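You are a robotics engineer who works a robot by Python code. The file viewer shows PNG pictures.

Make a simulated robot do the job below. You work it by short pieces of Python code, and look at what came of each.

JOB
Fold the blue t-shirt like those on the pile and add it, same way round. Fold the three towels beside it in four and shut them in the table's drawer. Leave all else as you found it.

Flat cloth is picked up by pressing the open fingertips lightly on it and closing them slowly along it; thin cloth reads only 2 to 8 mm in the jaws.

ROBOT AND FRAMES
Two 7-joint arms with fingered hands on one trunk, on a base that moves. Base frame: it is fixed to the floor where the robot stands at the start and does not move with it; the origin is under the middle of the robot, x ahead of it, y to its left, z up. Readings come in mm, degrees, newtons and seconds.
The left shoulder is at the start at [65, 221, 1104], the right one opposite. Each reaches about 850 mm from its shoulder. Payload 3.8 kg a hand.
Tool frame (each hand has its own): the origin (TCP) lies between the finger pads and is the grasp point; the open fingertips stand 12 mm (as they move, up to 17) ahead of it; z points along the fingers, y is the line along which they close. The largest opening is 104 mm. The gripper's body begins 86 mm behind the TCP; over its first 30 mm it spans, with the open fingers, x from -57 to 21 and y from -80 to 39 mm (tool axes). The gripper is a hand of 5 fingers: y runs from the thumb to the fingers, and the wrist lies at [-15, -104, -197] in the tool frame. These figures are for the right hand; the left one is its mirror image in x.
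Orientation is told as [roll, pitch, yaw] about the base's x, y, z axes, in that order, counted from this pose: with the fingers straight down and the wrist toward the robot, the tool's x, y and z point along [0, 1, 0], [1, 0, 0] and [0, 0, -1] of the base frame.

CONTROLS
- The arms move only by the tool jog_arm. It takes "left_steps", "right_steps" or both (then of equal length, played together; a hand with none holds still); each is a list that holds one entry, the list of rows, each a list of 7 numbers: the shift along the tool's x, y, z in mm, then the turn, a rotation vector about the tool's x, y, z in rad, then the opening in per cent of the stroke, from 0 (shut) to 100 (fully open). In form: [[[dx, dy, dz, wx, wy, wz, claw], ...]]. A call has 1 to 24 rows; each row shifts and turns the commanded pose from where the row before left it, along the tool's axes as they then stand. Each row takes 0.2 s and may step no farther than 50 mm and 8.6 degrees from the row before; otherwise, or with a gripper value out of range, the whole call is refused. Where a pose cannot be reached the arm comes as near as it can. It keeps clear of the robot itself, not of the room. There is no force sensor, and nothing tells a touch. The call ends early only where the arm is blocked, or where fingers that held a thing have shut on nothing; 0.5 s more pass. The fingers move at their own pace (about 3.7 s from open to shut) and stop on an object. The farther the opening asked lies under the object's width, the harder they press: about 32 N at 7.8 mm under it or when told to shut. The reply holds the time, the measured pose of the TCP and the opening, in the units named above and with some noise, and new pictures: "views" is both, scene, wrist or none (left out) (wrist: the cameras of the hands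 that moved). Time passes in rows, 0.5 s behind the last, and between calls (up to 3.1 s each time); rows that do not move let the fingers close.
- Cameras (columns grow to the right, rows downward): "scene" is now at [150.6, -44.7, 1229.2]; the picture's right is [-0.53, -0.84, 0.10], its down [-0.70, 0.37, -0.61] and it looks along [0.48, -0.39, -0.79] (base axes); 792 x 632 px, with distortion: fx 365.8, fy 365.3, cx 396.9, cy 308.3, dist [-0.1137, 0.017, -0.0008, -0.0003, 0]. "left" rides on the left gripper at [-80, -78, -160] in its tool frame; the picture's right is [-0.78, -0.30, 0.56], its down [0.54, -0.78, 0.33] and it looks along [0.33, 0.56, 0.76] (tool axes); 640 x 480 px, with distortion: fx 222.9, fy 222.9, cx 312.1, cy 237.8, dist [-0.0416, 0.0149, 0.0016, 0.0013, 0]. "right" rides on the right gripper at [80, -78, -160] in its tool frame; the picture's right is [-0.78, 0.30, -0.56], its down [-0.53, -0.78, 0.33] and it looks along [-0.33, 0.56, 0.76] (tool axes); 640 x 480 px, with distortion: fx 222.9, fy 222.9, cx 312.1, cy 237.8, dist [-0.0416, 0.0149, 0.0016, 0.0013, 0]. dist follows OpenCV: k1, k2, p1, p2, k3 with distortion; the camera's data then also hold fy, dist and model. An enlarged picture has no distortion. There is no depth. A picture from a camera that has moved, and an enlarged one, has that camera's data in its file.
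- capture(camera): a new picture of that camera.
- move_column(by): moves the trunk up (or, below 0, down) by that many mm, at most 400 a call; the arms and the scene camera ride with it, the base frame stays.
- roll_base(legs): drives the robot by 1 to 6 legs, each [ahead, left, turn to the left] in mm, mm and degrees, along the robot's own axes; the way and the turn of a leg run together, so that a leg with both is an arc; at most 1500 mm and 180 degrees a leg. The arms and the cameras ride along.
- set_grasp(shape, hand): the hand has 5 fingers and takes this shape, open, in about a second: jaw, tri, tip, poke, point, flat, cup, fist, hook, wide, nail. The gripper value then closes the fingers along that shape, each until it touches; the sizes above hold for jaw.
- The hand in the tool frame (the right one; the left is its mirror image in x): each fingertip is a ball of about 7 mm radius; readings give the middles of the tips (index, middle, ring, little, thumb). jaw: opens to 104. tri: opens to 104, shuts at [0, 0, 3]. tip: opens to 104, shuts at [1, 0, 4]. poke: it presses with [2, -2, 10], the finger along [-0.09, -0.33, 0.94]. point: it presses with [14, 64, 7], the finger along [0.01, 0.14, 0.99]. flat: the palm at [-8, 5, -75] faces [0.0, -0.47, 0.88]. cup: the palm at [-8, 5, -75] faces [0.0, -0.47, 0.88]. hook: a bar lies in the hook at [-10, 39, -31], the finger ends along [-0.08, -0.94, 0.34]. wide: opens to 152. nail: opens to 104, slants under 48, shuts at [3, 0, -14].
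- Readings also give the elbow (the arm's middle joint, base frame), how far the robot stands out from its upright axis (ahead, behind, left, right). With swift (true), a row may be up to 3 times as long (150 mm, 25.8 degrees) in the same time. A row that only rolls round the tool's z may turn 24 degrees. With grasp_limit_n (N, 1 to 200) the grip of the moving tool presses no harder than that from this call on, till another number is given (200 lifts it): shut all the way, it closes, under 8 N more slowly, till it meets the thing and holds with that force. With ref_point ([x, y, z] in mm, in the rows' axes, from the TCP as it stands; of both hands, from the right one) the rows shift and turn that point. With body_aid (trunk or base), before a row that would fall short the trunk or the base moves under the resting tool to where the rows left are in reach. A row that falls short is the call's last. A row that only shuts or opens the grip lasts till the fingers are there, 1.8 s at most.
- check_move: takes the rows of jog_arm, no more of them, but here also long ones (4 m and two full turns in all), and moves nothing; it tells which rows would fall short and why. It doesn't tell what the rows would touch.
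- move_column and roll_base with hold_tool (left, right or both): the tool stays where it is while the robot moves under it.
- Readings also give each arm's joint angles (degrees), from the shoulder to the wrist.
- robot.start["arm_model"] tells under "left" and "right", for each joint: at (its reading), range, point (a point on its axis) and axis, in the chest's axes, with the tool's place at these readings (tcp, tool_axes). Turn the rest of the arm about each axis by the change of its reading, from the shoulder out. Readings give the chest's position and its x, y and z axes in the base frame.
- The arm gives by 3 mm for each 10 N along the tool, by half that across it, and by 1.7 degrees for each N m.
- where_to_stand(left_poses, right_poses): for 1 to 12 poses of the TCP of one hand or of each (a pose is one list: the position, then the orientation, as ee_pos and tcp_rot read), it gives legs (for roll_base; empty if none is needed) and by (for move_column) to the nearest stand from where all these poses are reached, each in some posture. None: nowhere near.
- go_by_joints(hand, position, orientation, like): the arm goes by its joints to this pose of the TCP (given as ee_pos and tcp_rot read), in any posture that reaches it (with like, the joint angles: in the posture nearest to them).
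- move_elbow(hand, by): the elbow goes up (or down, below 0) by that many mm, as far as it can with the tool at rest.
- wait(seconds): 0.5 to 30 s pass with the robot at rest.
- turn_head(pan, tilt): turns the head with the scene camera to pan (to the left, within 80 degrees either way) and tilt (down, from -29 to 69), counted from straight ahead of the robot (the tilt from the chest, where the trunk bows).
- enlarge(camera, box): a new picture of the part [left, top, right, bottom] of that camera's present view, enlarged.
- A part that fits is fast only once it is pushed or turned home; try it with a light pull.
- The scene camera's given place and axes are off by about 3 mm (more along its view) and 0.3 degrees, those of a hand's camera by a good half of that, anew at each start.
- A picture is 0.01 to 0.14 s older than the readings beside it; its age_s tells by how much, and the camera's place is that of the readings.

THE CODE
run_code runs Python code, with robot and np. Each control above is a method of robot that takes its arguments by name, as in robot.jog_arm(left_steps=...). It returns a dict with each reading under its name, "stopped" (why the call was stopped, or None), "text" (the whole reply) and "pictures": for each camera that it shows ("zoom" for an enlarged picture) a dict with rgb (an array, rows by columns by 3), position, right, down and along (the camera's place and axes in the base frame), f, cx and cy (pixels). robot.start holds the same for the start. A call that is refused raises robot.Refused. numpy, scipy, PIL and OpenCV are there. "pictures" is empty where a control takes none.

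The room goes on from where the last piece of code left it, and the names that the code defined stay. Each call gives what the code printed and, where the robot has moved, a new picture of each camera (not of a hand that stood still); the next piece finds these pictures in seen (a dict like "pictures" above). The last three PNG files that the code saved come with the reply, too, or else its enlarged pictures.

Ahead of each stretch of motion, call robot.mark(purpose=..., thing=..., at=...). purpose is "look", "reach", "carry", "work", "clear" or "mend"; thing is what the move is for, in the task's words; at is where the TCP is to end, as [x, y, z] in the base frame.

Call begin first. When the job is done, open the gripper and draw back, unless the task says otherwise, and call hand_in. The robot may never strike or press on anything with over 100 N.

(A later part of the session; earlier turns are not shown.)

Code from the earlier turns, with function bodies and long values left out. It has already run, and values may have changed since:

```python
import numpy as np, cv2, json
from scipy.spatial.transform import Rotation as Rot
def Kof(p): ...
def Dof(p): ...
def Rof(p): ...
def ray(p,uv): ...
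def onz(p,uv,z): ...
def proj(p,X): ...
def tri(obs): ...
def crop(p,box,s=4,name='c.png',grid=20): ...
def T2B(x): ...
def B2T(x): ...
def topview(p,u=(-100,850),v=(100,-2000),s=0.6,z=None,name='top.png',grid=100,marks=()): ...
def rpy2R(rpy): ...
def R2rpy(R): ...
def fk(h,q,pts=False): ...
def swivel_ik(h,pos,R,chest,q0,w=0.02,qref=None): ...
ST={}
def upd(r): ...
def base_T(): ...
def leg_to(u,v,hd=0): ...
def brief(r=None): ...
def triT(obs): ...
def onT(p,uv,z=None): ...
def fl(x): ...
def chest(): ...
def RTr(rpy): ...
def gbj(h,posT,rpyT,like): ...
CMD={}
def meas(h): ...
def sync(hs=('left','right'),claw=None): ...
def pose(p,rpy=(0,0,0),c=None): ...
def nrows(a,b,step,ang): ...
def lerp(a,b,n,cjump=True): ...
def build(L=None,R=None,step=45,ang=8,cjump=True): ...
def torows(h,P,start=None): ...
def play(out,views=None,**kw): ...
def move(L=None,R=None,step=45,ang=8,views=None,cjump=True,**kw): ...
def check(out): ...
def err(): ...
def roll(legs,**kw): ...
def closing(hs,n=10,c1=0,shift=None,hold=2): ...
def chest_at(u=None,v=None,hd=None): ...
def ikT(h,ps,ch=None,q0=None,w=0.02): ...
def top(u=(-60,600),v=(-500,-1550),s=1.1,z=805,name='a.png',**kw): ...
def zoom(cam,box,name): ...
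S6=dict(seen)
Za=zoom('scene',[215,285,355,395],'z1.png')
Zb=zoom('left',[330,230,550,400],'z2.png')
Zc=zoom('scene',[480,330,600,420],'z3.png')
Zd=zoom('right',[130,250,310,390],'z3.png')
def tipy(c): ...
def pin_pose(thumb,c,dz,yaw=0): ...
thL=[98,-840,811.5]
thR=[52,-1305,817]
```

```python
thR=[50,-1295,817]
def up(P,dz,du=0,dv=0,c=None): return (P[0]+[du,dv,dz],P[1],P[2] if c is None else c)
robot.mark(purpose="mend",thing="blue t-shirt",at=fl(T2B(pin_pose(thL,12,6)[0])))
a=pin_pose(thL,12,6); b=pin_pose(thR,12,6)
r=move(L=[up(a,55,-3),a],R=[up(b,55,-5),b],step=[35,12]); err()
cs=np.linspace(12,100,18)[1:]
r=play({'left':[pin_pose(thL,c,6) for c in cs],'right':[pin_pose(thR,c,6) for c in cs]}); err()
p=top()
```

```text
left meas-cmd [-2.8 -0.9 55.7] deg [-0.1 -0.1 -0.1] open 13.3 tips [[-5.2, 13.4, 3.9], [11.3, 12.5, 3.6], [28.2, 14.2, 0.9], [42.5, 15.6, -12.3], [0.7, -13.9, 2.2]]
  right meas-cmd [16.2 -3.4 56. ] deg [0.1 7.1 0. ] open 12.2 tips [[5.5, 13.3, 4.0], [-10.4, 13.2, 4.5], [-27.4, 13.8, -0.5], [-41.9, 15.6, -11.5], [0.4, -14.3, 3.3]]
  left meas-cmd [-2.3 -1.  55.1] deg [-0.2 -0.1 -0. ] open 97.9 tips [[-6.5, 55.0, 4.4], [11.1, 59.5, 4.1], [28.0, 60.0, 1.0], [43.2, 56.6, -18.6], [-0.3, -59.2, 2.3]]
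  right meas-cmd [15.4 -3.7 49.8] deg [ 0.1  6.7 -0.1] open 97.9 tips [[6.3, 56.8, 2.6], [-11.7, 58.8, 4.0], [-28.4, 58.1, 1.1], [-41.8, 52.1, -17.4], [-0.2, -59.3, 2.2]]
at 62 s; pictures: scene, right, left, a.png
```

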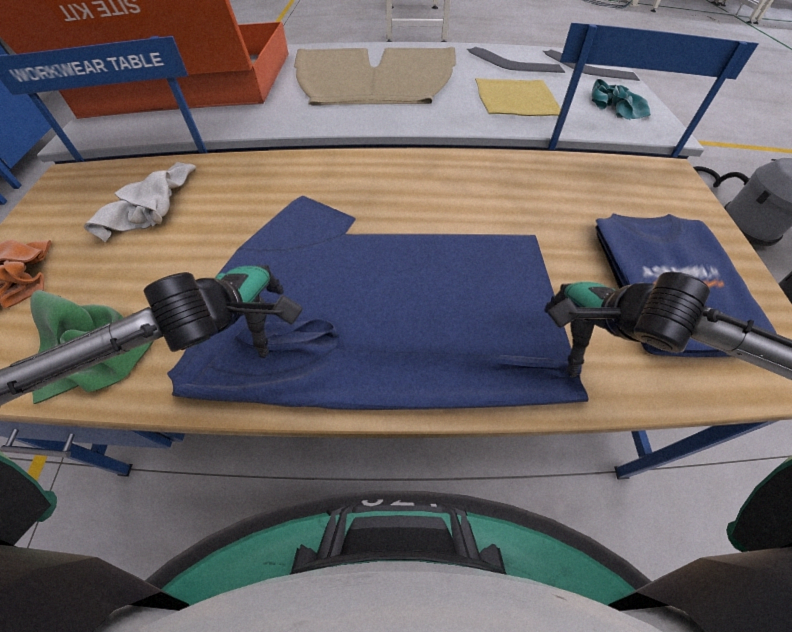

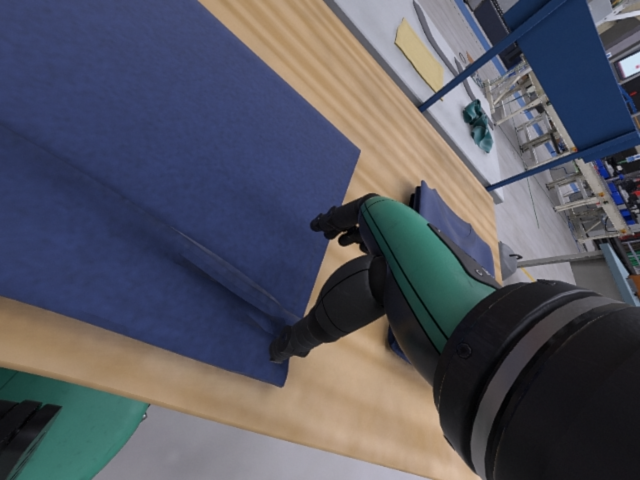

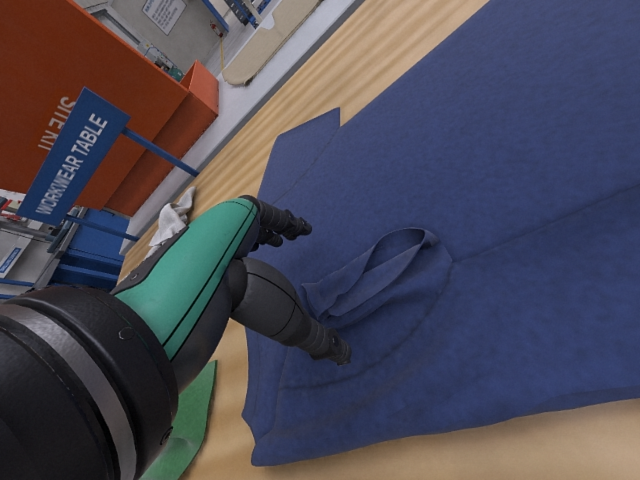

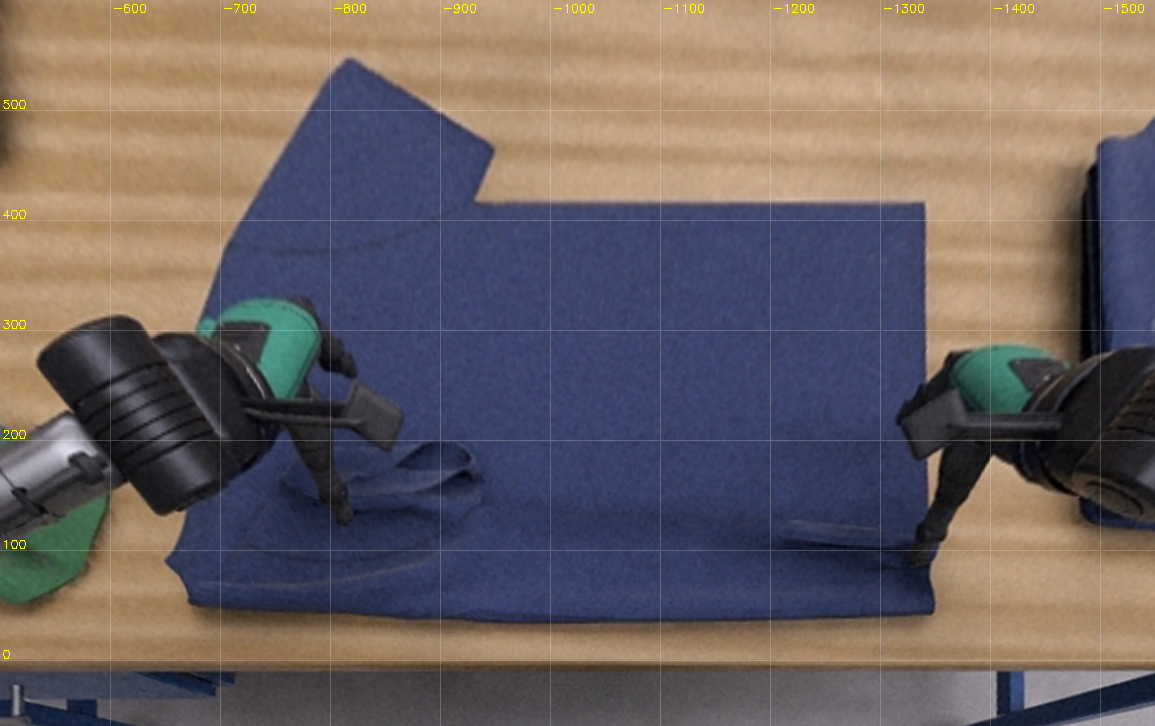

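```python
print(r['text'][:600])
class Short(Exception): pass
def precheck(out):
    n=len(next(iter(out.values()))); idx=np.unique(np.linspace(0,n-1,min(n,24)).round().astype(int))
    t=robot.check_move(**{h+'_steps':[torows(h,[P[i] for i in idx])] for h,P in out.items()})['text']
    return t.startswith('every row is in reach'),t
def play(out,views=None,tol=12,pre=True,**kw):
    if pre:
        ok,t=precheck(out)
        if not ok: print(t); raise Short('precheck')
    n=len(next(iter(out.values()))); k=int(np.ceil(n/24)); sz=int(np.ceil(n/k)); r=None
    for i in range(0,n,sz):
        a={h+'_steps':[torows(h,P[i:i+sz])] for h,P in out.items()}
        if views and i+sz>=n: a['views']=views
        r=upd(robot.jog_arm(**a,**kw)); ST['last']=r['text']
        bad=bool(r['stopped'])
        for h,P in out.items():
            CMD[h]=P[i:i+sz][-1]; p,R=meas(h)
            if np.linalg.norm(p-CMD[h][0])>tol or np.degrees(Rot.from_matrix(R@CMD[h][1].T).magnitude())>5: bad=True
        if bad:
            print('STOPPED',r['stopped']); print(r['text']); err(); sync(tuple(out)); raise Short('fell short')
    return r
sync()
thR=[50,-1292,817]
for yw in (0,15,25):
    b=pin_pose(thR,12,3,yw); ikT('right',[up(b,35),b])
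a=pin_pose(thL,12,4); ikT('left',[up(a,35),a])
```

```text
t: 62.0
left_ee_pos: [398.9, -878.9, 873.1]
left_tcp_rot: [-0.2, -3.2, -23.2]
left_opening: 97.9
left_shape: jaw
left_fingertips: [[-6.5, 55.0, 4.4], [11.1, 59.5, 4.1], [28.0, 60.0, 1.0], [43.2, 56.6, -18.6], [-0.3, -59.2, 2.3]]
left_joint angles: [25.4, 65.7, -51.9, 130.8, 18.3, -66.0, 67.3]
left_elbow: [223.1, -500.8, 1108.1]
right_ee_pos: [190.8, -1287.7, 873.3]
right_tcp_rot: [0.1, 3.6, -23.3]
right_opening: 97.9
right_shape: jaw
right_fingertips: [[6.3, 56.8, 2.6], [-11.7, 58.8, 4.0], [-28.4, 58.1, 1.1], [-41.8, 52.1, -17.4], [-0.2, -59.3, 2.2]]
right_joint angles: [13.2, 77.3, -38.2, 132
right [   63. -1292.   857.] [ 0. -7.  0.] q [  2.  88. -48. 142.  -5. -53.  92.] err 4 0 elb [ -209. -1553.  1202.]
right [   63. -1292.   822.] [ 0. -7.  0.] q [  0.  83. -51. 137. -11. -52.  92.] err 0 0 elb [ -213. -1549.  1173.]
right [   63. -1289.   857.] [-0. -7. 15.] q [  7.  95. -53. 141.  -6. -37.  86.] err 0 0 elb [ -210. -1555.  1233.]
right [   63. -1289.   822.] [-0. -7. 15.] q [  5.  88. -54. 135. -11. -36.  86.] err 0 0 elb [ -210. -1553.  1200.]
right [   62. -1287.   857.] [ 0. -7. 25.] q [ 10.  97. -55. 138.  -3. -26.  78.] err 0 0 elb [ -212. -1555.  1243.]
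right [   62. -1287.   822.] [ 0. -7. 25.] q [  8.  90. -57. 133.  -8. -25.  78.] err 0 0 elb [ -210. -1554.  1211.]
left [ 111. -840.  852.] [  0. -10.   0.] q [ 15.  71. -56. 137.  -2. -62.  81.] err 0 0 elb [-185. -552. 1120.]
left [ 111. -840.  817.] [  0. -10.   0.] q [ 13.  68. -58. 131.  -8. -59.  82.] err 0 0 elb [-187. -559. 1102.]
at 62 s; pictures: none, as the robot has not moved
```

```python
thR=[50,-1300,817]
a=pin_pose(thL,12,4); b=pin_pose(thR,12,3,20)
robot.mark(purpose="mend",thing="blue t-shirt",at=fl(T2B(a[0])))
o={h:lerp(CMD[h],up(P,38),15)+lerp(up(P,38),P,4) for h,P in (('left',a),('right',b))}
r=play(o); err()
cs=np.linspace(12,100,18)[1:]
r=play({'left':[pin_pose(thL,c,min(6,4+(c-12)/8)) for c in cs],'right':[pin_pose(thR,c,min(5,3+(c-12)/8),20) for c in cs]}); err()
p=top()
```

```text
left meas-cmd [-1.5  0.3  0.3] deg [-0.1  0.4  0.2] open 11.2 tips [[-6.2, 13.3, 3.1], [10.3, 12.1, 3.5], [27.3, 13.9, -0.1], [43.6, 16.1, -12.5], [0.5, -13.4, 3.2]]
  right meas-cmd [0.  0.4 1. ] deg [0.2 0.3 0. ] open 11.9 tips [[6.7, 12.9, 4.4], [-10.7, 12.5, 3.6], [-26.4, 14.0, -0.6], [-42.4, 16.6, -11.8], [0.6, -13.4, 2.3]]
  left meas-cmd [-1.4  0.5 -0.4] deg [-0.   0.1 -0. ] open 97.2 tips [[-6.2, 58.3, 2.7], [10.2, 59.1, 4.3], [27.0, 59.5, 0.6], [43.3, 56.2, -18.8], [-0.3, -60.2, 0.9]]
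  right meas-cmd [0.  0.1 0.8] deg [0.2 0.  0.1] open 103.0 tips [[5.4, 57.0, 2.5], [-11.2, 59.2, 4.0], [-27.6, 58.7, 0.1], [-43.3, 56.1, -19.2], [-1.1, -59.0, 2.1]]
at 71 s; pictures: scene, right, left, a.png
```

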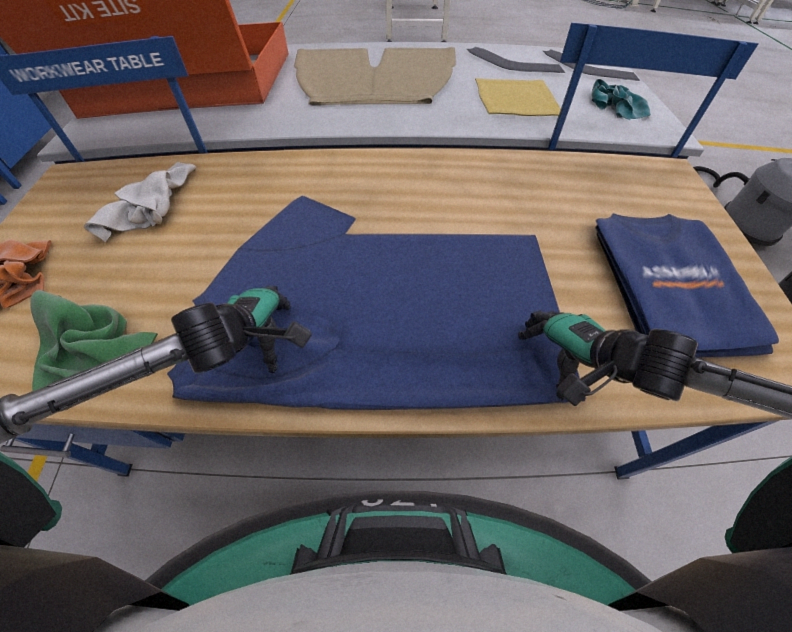

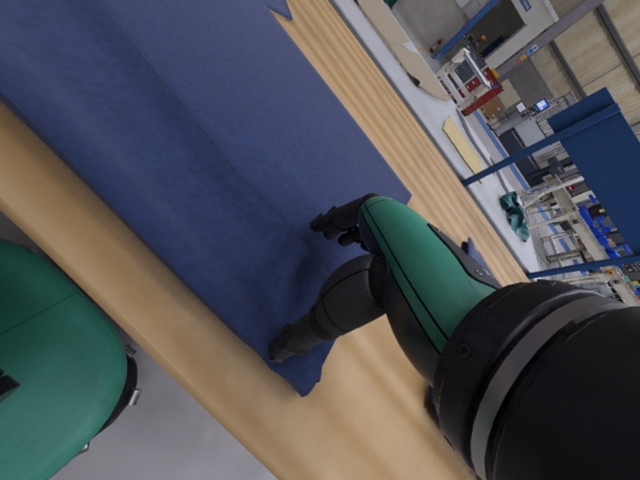

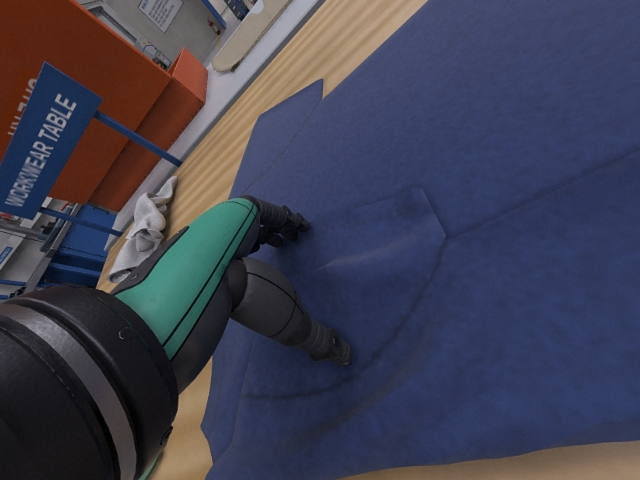

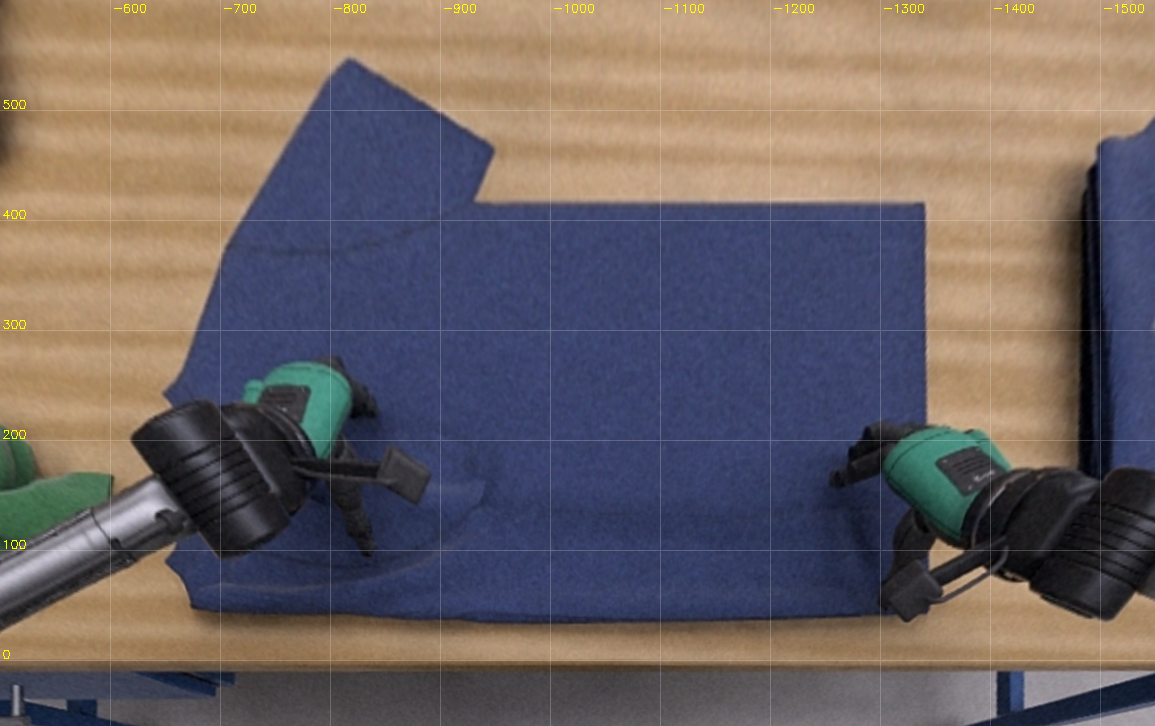

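```python
robot.mark(purpose="reach",thing="blue t-shirt",at=fl(T2B([400,-836,930])))
r=move(L=[up(CMD['left'],35,4,c=60),pose([400,-836,930],c=24)],R=[up(CMD['right'],35,4,c=60),pose([330,-1312,930],c=24)],step=[18,35])
r=upd(robot.move_column(by=-60)); sync(); brief()
r=roll([leg_to(-208,-1045,0)]); brief()
p=top()
ikT('left',[pose([513,-836,813])]); ikT('right',[pose([399,-1312,818])])
```

```text
t 75.2 stopped None base(T) [ -257.3 -1038.2    -0.2] chest z 1173.7
  left T [ 399.4 -835.3  871.1] rpyT [ 0.2 -0.1 -0.1] open 25.2 q [ 50.  25. -31.  80.  26. -74.  24.] elb [  -5. -708.  990.]
  right T [  330.8 -1311.3   871. ] rpyT [0.1 0.3 0.2] open 24.8 q [ 39.  42. -28.  98.  36. -74.  26.] elb [  -69. -1448.   992.]
t 76.9 stopped None base(T) [ -207.8 -1051.     -0.1] chest z 1173.8
  left T [ 447.5 -839.1  869.6] rpyT [ 0.2 -0.1  0.1] open 25.2 q [ 50.  25. -31.  80.  26. -73.  24.] elb [  43. -714.  990.]
  right T [  381.4 -1315.2   870.5] rpyT [0.  0.3 0.4] open 24.8 q [ 39.  42. -28.  97.  36. -73.  26.] elb [  -18. -1454.   992.]
left [ 513. -836.  813.] [0. 0. 0.] q [ 60.  15. -33.  47.  26. -57.  15.] err 0 0 elb [  84. -766. 1020.]
right [  399. -1312.   818.] [0. 0. 0.] q [ 38.  38. -31.  89.  32. -66.  25.] err 0 0 elb [  -14. -1436.   979.]
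at 77 s; pictures: scene, right, left, a.png
```

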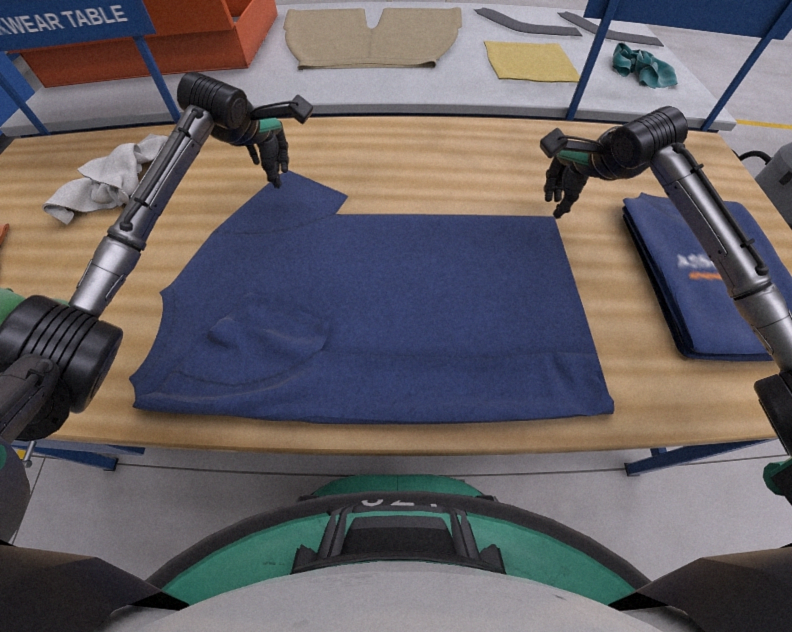

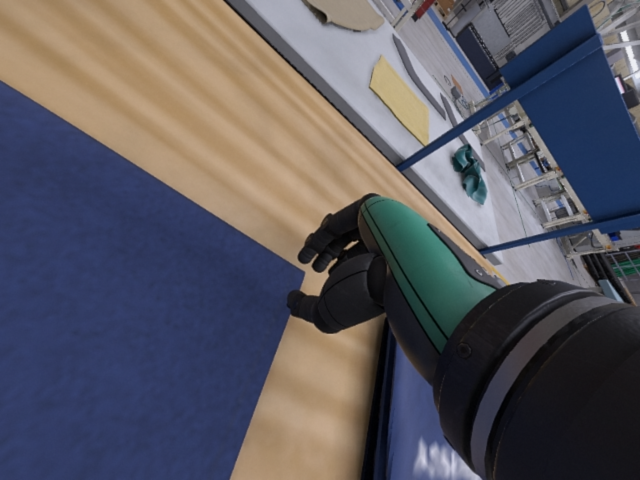

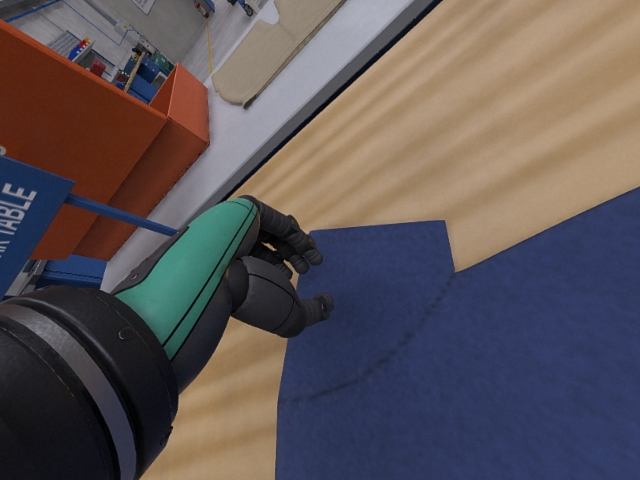

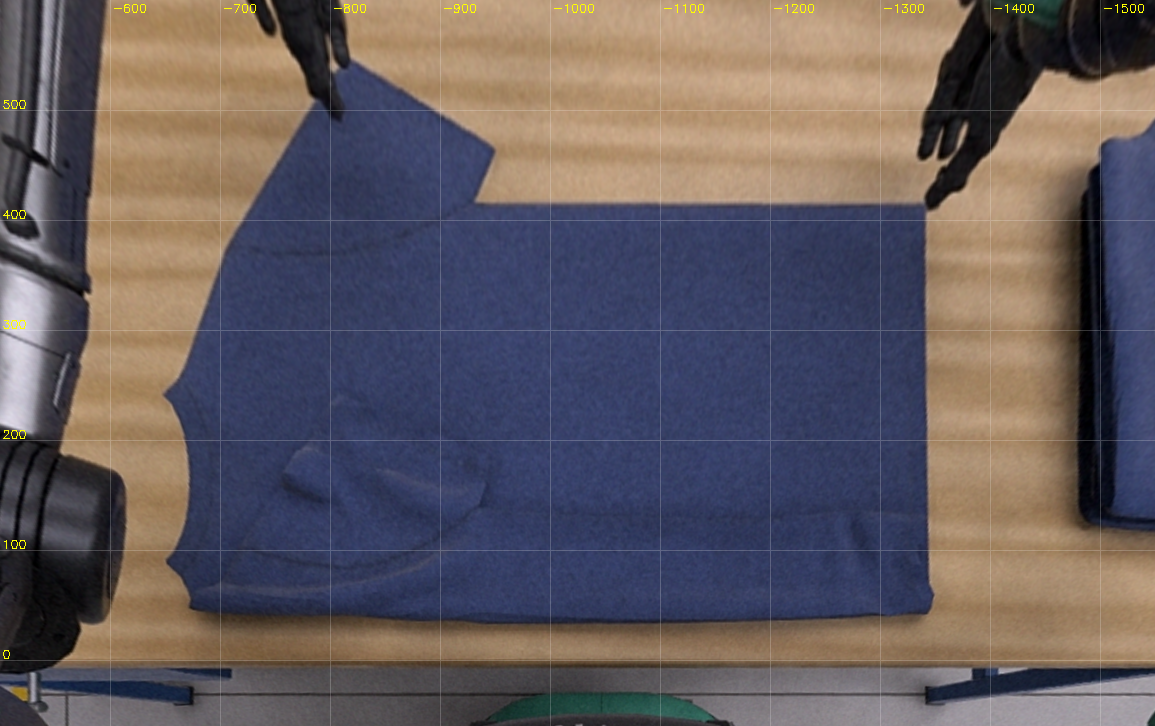

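```python
S7=dict(seen)
print([onT(S7['left'],uv,803) for uv in ((311,231),(444,220),(455,272))], onT(S7['right'],(305,272),807))
robot.mark(purpose="reach",thing="blue t-shirt",at=fl(T2B([514,-838,813])))
r=move(L=[pose([514,-838,835]),pose([514,-838,815])],R=[pose([398,-1313,838]),pose([398,-1313,818])],step=[22,7]); err()
```

```text
[array([ 545.5, -821.1,  803. ]), array([ 463.6, -955.4,  803. ]), array([ 416.8, -935.4,  803. ])] [  418.4 -1340.7   807. ]
  left meas-cmd [ 0.3  0.  -0.8] deg [ 0.2 -0.1  0.2] open 25.2 tips [[-5.6, 19.0, 4.5], [10.4, 18.5, 3.7], [27.2, 20.1, -0.1], [43.1, 22.6, -12.4], [-0.2, -21.8, 3.5]]
  right meas-cmd [-0.5 -0.4 -0.1] deg [ 0.1 -0.  -0.1] open 24.8 tips [[5.7, 18.7, 3.6], [-10.7, 18.9, 4.3], [-28.6, 19.8, 0.0], [-42.2, 21.6, -11.8], [-0.1, -19.3, 3.0]]
at 79 s; pictures: scene, right, left
```

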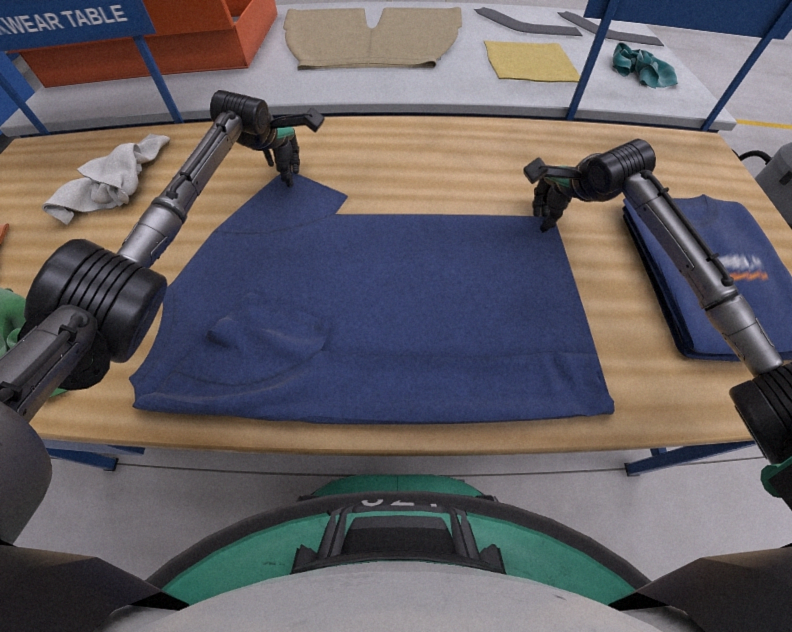

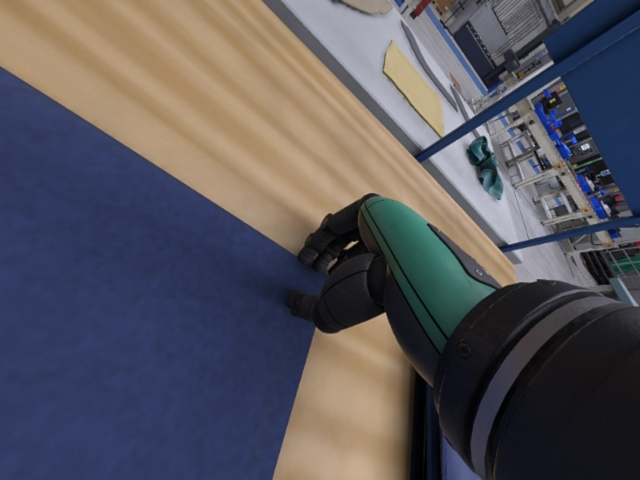

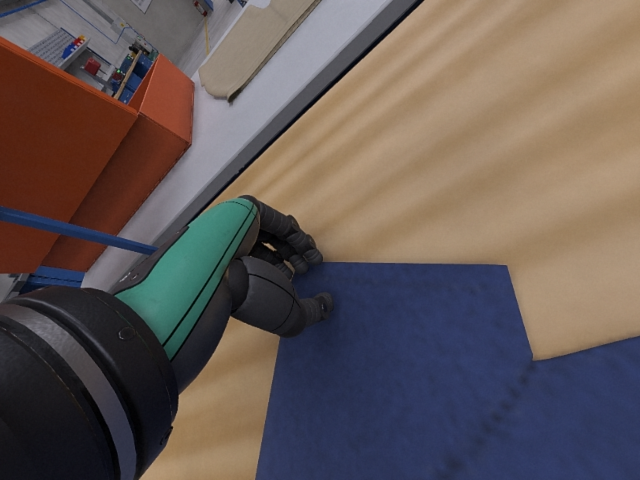

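```python
r=move(L=[pose([514,-838,811])],R=[pose([398,-1313,814])],step=4); err()
```

```text
left meas-cmd [ 0.3 -0.1  1.5] deg [ 0.2 -0.2  0.2] open 25.2 tips [[-5.6, 19.0, 4.5], [10.4, 18.5, 3.7], [27.2, 20.1, -0.1], [43.1, 22.6, -12.4], [-0.2, -21.8, 3.5]]
  right meas-cmd [-0.2 -0.4  3.4] deg [ 0.1 -0.1 -0.1] open 25.2 tips [[5.7, 18.7, 3.6], [-10.7, 18.9, 4.3], [-28.6, 19.8, 0.0], [-42.2, 21.6, -11.8], [-0.1, -19.3, 3.0]]
at 80 s; pictures: scene
```

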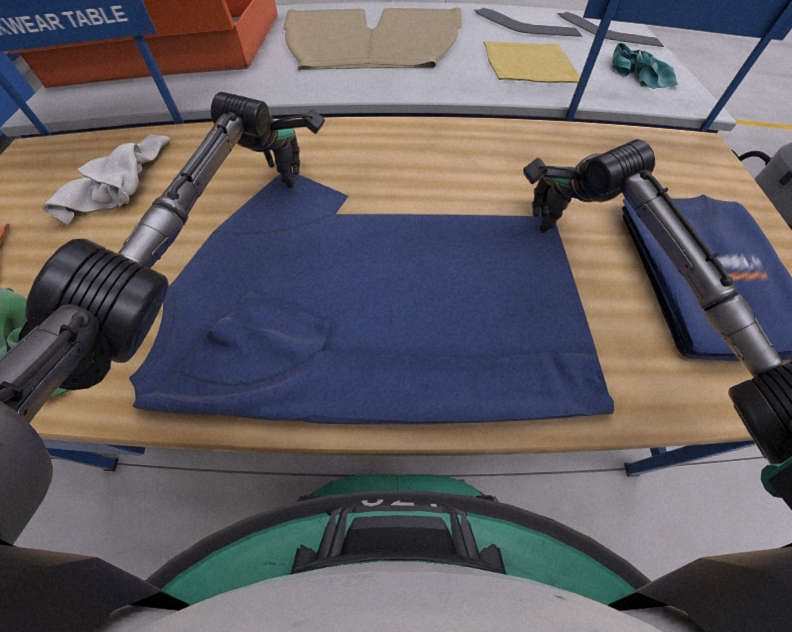

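```python
robot.mark(purpose="work",thing="blue t-shirt",at=fl(T2B([498,-838,811])))
r=play(closing(('left','right'),n=6,hold=2,shift={'left':[-16,0,0],'right':[-16,0,1.5]})); err()
z=zoom('left',[230,170,450,370],'z2.png'); z=zoom('right',[190,170,410,370],'z3.png')
```

```text
left meas-cmd [ 0.1 -0.5  1.7] deg [ 0.2 -0.2  0.1] open 0.0 tips [[-5.7, 4.1, 3.7], [11.3, 1.5, 3.8], [27.9, -0.3, 0.4], [43.3, 1.6, -11.8], [1.0, -3.3, 3.5]]
  right meas-cmd [-1.  -0.7  1.8] deg [ 0.1 -0.2 -0.2] open 4.4 tips [[5.6, 9.7, 3.9], [-10.2, 6.4, 2.0], [-27.6, 4.9, 0.4], [-43.4, 8.2, -12.5], [1.8, 6.9, -4.3]]
at 83 s; pictures: scene, right, left, z2.png, z3.png
```

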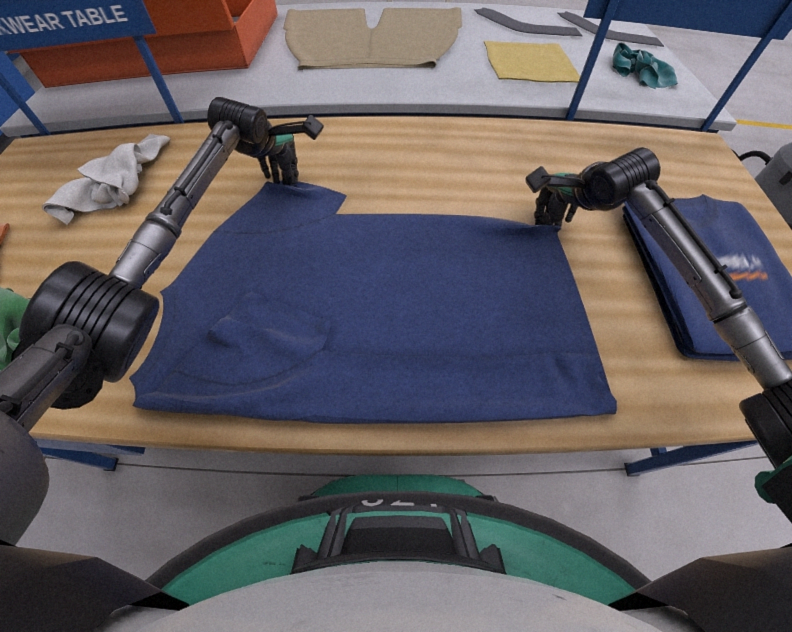

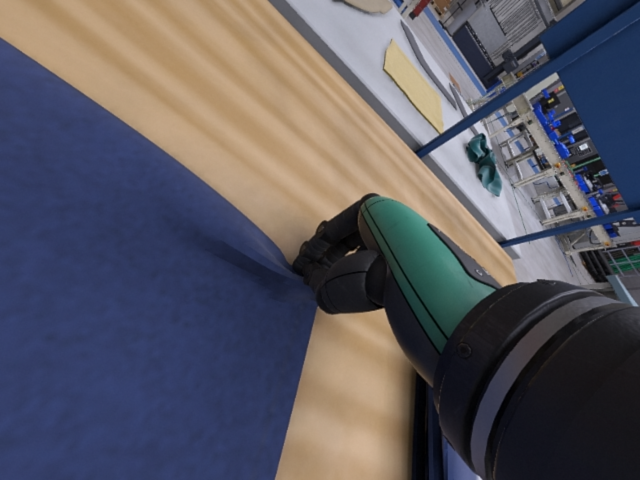

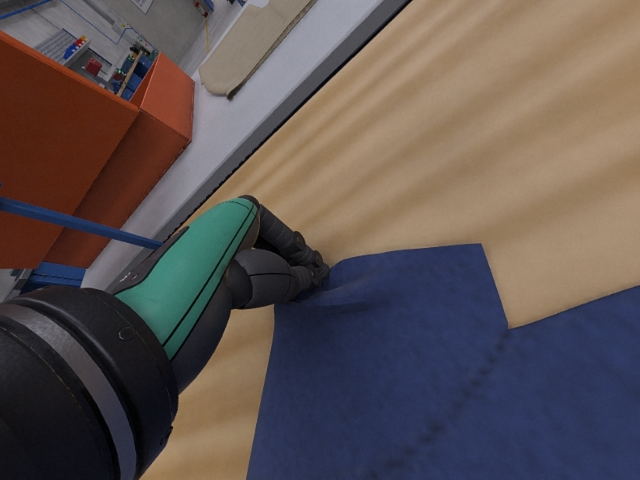

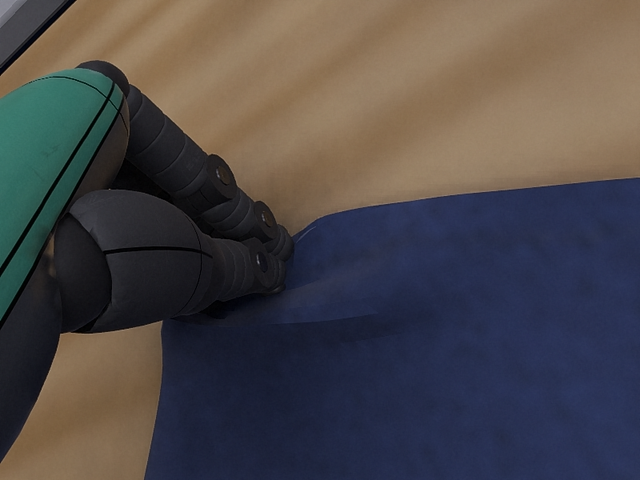

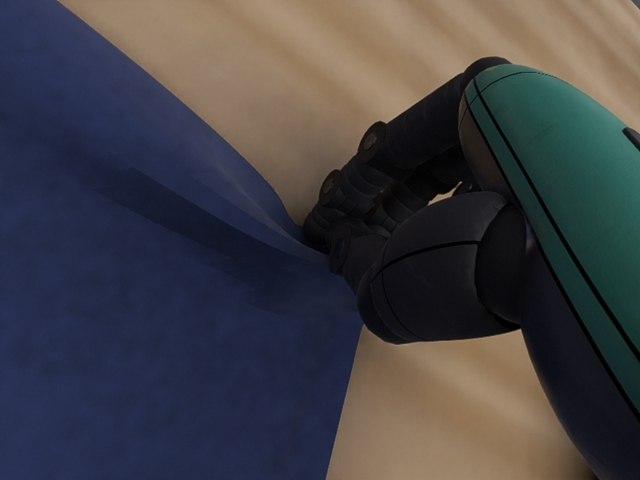

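```python
robot.mark(purpose="mend",thing="blue t-shirt",at=fl(T2B([496,-836,838])))
r=move(L=[pose([498,-838,824],[0,-2,0],c=38),pose([496,-836,838],[0,-2,0])],step=4); err()
z=zoom('left',[230,170,450,370],'z2.png'); z=zoom('scene',[230,150,350,240],'z3.png')
```

```text
STOPPED stopped in row 6 (right hand): the held thing left the tool; the commanded pose is now the measured one
t: 84.8
left_ee_pos: [715.3, -1010.7, 829.6]
left_tcp_rot: [0.2, -1.7, -23.0]
left_opening: 40.5
left_shape: jaw
left_fingertips: [[-5.5, 26.5, 3.5], [11.1, 27.1, 4.2], [27.3, 27.2, 0.2], [42.8, 28.7, -11.8], [-0.1, -27.9, 3.3]]
left_joint angles: [55.5, 18.6, -32.4, 59.9, 24.0, -61.0, 18.8]
left_elbow: [355.1, -758.8, 1001.9]
right_ee_pos: [421.5, -1402.3, 817.9]
right_tcp_rot: [0.1, 0.0, -23.3]
right_opening: 0.0
right_shape: jaw
right_fingertips: [[6.6, 4.9, 5.8], [-11.9, -0.2, 3.6], [-28.9, -0.3, -0.1], [-42.3, 2.2, -12.0], [-2.0, 8.7, 0.2]]
right_joint angles: [34.9, 40.3, -29.2, 93.7, 31.7, -66.7, 26.9]
right_elbow: [-7.2, -1362.1, 976.9]
left joints allow a turn about the tool's z of: [50.0, -60.0]
trunk travel left (down, up): [-246.0, 210.0]
robot x, y, heading: [-17.1, -929.1, -23.3]
stands out: [770.0, 360.0, 380.0, 480.0]
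chest position: [-8.5, -928.1, 1173.9]
chest axes: [[0.9131, -0.3905, -0.1174], [0.3932, 0.9195, -0.0001], [0.108, -0.0461, 0.9931]]
head pan, tilt: [0.1, 52.1]
stopped in row 6 (right hand): the held thing left the tool; the commanded pose is now the measured one
  left meas-cmd [ 1.4 -1.5 -8.4] deg [0.2 0.3 0.2] open 40.5 tips [[-5.5, 26.5, 3.5], [11.1, 27.1, 4.2], [27.3, 27.2, 0.2], [42.8, 28.7, -11.8], [-0.1, -27.9, 3.3]]
  right meas-cmd [-0.3 -0.1  2.4] deg [ 0.1 -0.  -0.1] open 0.0 tips [[6.6, 4.9, 5.8], [-11.9, -0.2, 3.6], [-28.9, -0.3, -0.1], [-42.3, 2.2, -12.0], [-2.0, 8.7, 0.2]]
Traceback (most recent call last):
  File "code39", line 3, in <module>
    r=move(L=[pose([498,-838,824],[0,-2,0],c=38),pose([496,-836,838],[0,-2,0])],step=4); err()
  File "code16", line 40, in move
    def move(L=None,R=None,step=45,ang=8,views=None,cjump=True,**kw): return play(build(L,R,step,ang,cjump),views,**kw)
                                                                             ~~~~^^^^^^^^^^^^^^^^^^^^^^^^^^^^^^^^^^^^^^
  File "code33", line 22, in play
    print('STOPPED',r['stopped']); print(r['text']); err(); sync(tuple(out)); raise Short('fell short')
                                                                              ^^^^^^^^^^^^^^^^^^^^^^^^^
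Short: fell short
at 85 s; pictures: scene, left
```

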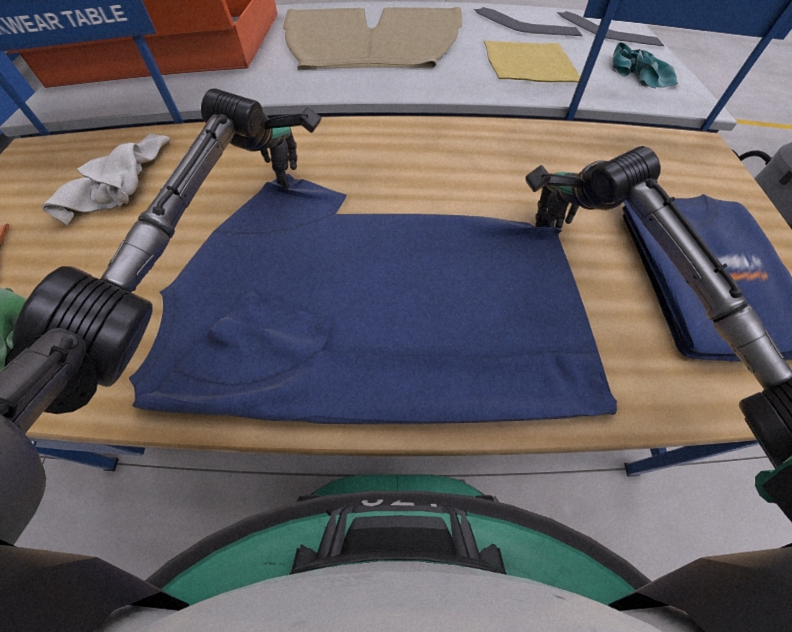

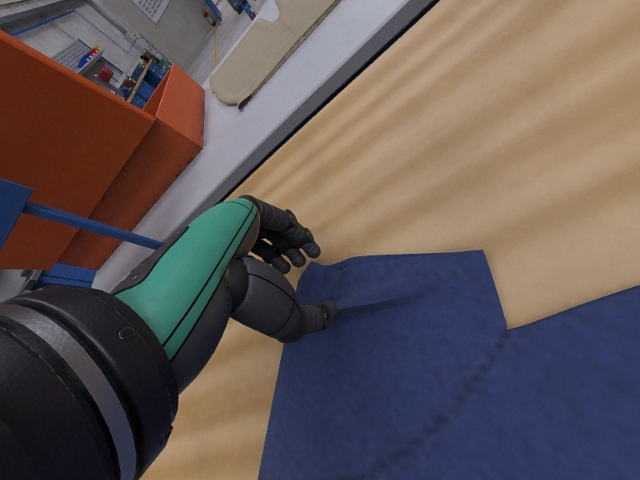

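```python
sync(); 
pr=robot.capture(camera='right')['pictures']['right']; pl=robot.capture(camera='left')['pictures']['left']
z=zoom('right',[190,170,410,370],'z1.png'); z=zoom('scene',[480,170,600,265],'z2.png'); z=zoom('scene',[230,150,350,240],'z3.png')
print([onT(pl,uv,804) for uv in ((311,262),(483,250),(350,310))])
```

```text
[array([ 531.3, -823.8,  804. ]), array([ 463.6, -953.5,  804. ]), array([ 468.8, -845. ,  804. ])]
at 88 s; pictures: z1.png, z2.png, z3.png
```

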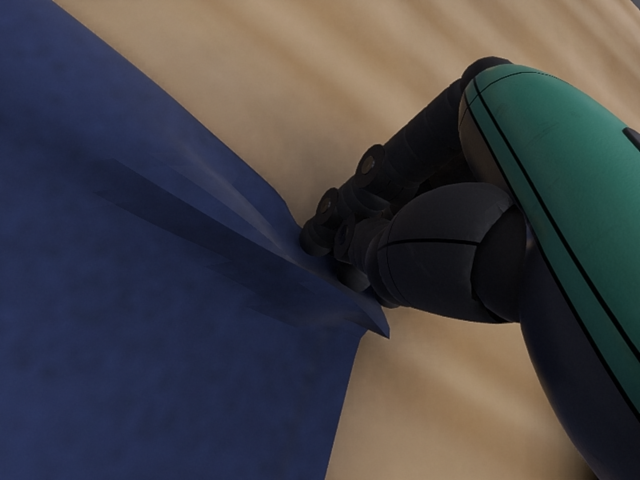

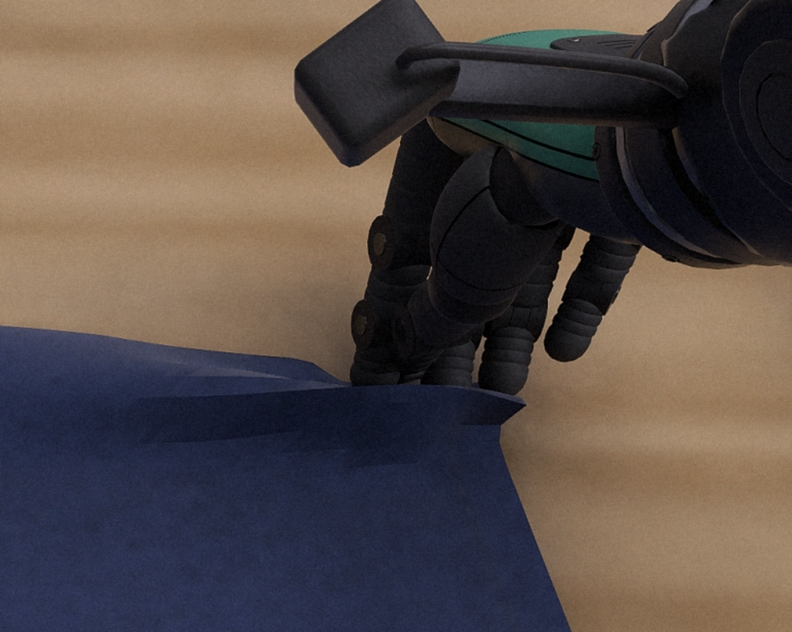

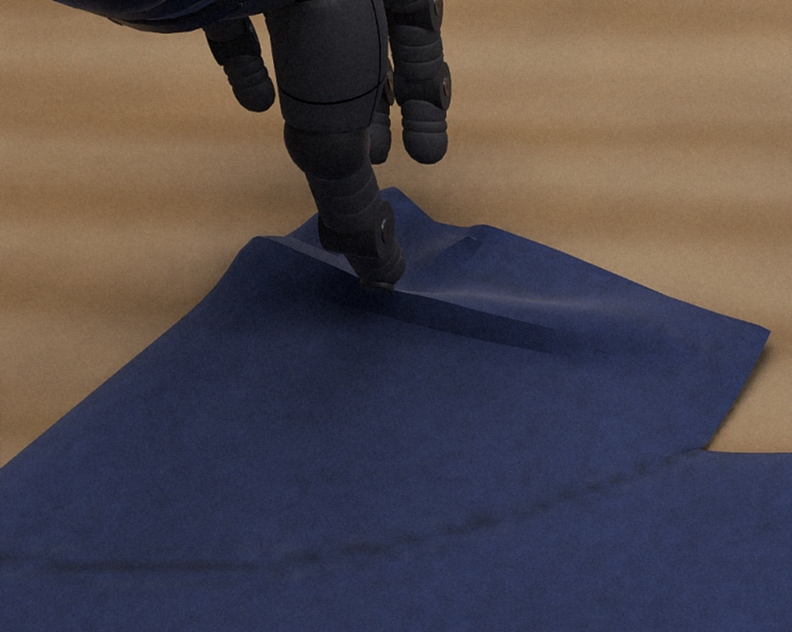

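```python
robot.mark(purpose="mend",thing="blue t-shirt",at=fl(T2B([489,-832,810])))
rp=[0,-0.8,0]
r=move(L=[pose([494,-836,836],rp,c=50),pose([489,-832,834],rp),pose([489,-832,810],rp)],
       R=[pose([388,-1313,842],rp,c=44),pose([375,-1313,840],rp),pose([375,-1313,815],rp)],step=[6,5,8]); err()
```

```text
left meas-cmd [-0.8  0.1  2.1] deg [0.2 0.  0.2] open 51.0 tips [[-6.0, 32.5, 4.0], [12.0, 33.1, 4.4], [26.8, 33.3, 0.3], [43.2, 36.9, -12.2], [0.7, -34.0, 3.0]]
  right meas-cmd [ 0.  -0.4  3.2] deg [-0.  -0.3 -0.1] open 45.6 tips [[6.9, 29.7, 4.1], [-11.1, 30.6, 3.3], [-27.2, 30.1, -0.3], [-42.6, 31.5, -11.9], [-0.6, -31.9, 3.3]]
at 91 s; pictures: scene, right, left
```

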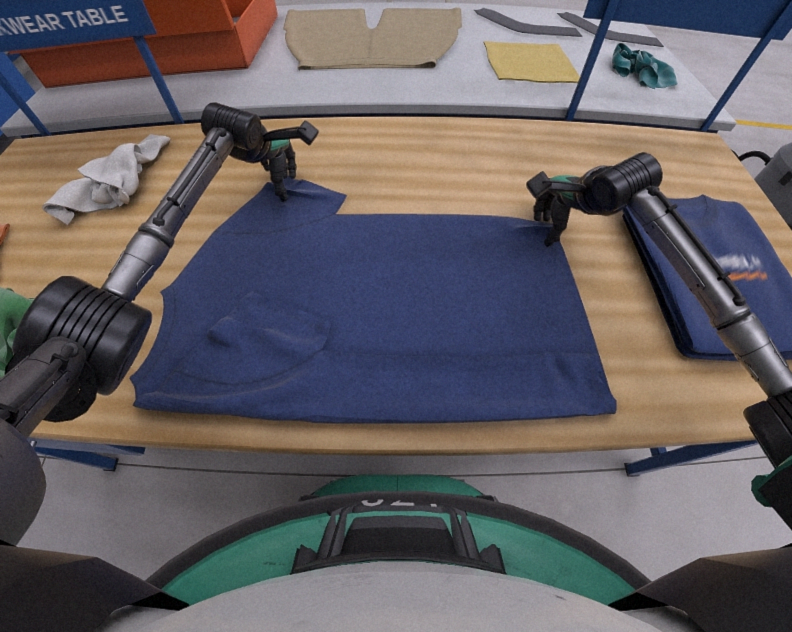

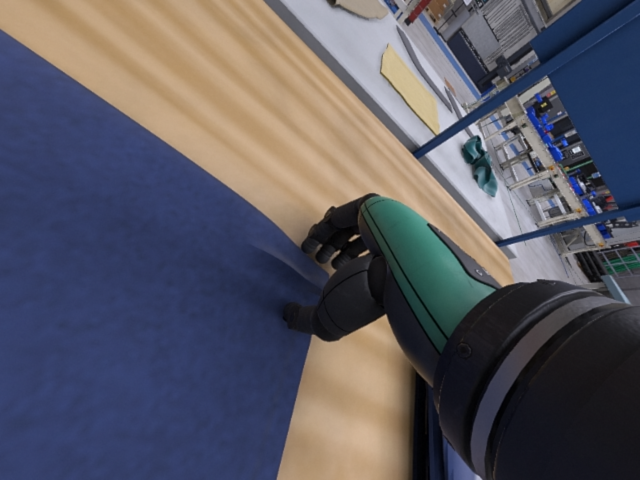

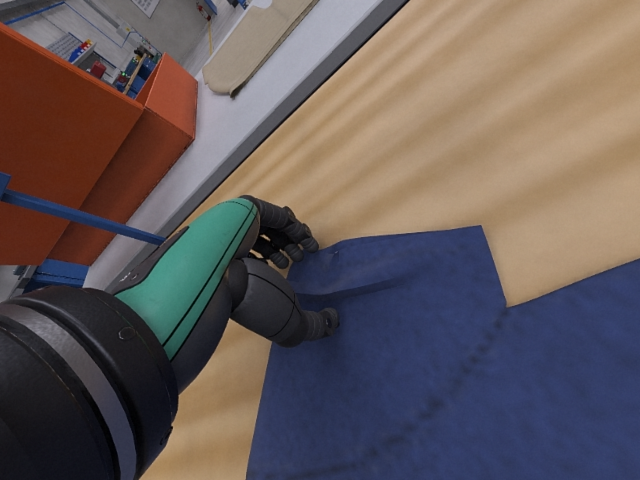

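```python
robot.mark(purpose="work",thing="blue t-shirt",at=fl(T2B([462,-832,810])))
r=play(closing(('left','right'),n=11,hold=3,shift={'left':[-27,0,0],'right':[-25,0,0.5]})); err()
z=zoom('left',[230,170,450,370],'z2.png'); z=zoom('right',[190,170,410,370],'z3.png')
```

```text
STOPPED stopped in row 14 (left hand): the held thing left the tool; the commanded pose is now the measured one
t: 94.6
left_ee_pos: [684.2, -991.9, 811.6]
left_tcp_rot: [0.2, -0.7, -23.0]
left_opening: 0.0
left_shape: jaw
left_fingertips: [[-7.5, 0.0, 2.3], [12.0, -1.9, 2.1], [27.9, 0.1, -0.1], [42.3, 1.6, -11.8], [1.7, 18.3, -6.2]]
left_joint angles: [48.0, 22.7, -31.4, 70.7, 23.5, -63.8, 21.5]
left_elbow: [337.9, -729.0, 979.2]
right_ee_pos: [392.6, -1390.0, 816.5]
right_tcp_rot: [0.0, -1.1, -23.3]
right_opening: 4.8
right_shape: jaw
right_fingertips: [[7.7, 11.0, 4.0], [-12.5, 11.3, 3.9], [-28.7, 4.8, -0.3], [-43.1, 6.8, -11.7], [-1.5, 0.1, -1.4]]
right_joint angles: [28.0, 44.3, -26.8, 102.2, 30.5, -66.3, 30.6]
right_elbow: [-39.9, -1367.0, 976.0]
left joints allow a turn about the tool's z of: [60.0, -80.0]
right joints allow a turn about the tool's z of: [90.0, -130.0]
trunk travel left (down, up): [-246.0, 210.0]
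robot x, y, heading: [-17.0, -929.1, -23.2]
stands out: [710.0, 360.0, 400.0, 500.0]
chest position: [-8.8, -927.9, 1173.7]
chest axes: [[0.9131, -0.3904, -0.1174], [0.3931, 0.9195, -0.0001], [0.1079, -0.0461, 0.9931]]
head pan, tilt: [0.1, 52.1]
stopped in row 14 (left hand): the held thing left the tool; the commanded pose is now the measured one
  left meas-cmd [-0.6 -0.4  1.6] deg [0.2 0.1 0.2] open 0.0 tips [[-7.5, 0.0, 2.3], [12.0, -1.9, 2.1], [27.9, 0.1, -0.1], [42.3, 1.6, -11.8], [1.7, 18.3, -6.2]]
  right meas-cmd [ 0.3 -0.2  1. ] deg [-0.  -0.3 -0.1] open 4.8 tips [[7.7, 11.0, 4.0], [-12.5, 11.3, 3.9], [-28.7, 4.8, -0.3], [-43.1, 6.8, -11.7], [-1.5, 0.1, -1.4]]
Traceback (most recent call last):
  File "code42", line 3, in <module>
    r=play(closing(('left','right'),n=11,hold=3,shift={'left':[-27,0,0],'right':[-25,0,0.5]})); err()
  File "code33", line 22, in play
    print('STOPPED',r['stopped']); print(r['text']); err(); sync(tuple(out)); raise Short('fell short')
                                                                              ^^^^^^^^^^^^^^^^^^^^^^^^^
Short: fell short
at 95 s; pictures: scene, right, left
```

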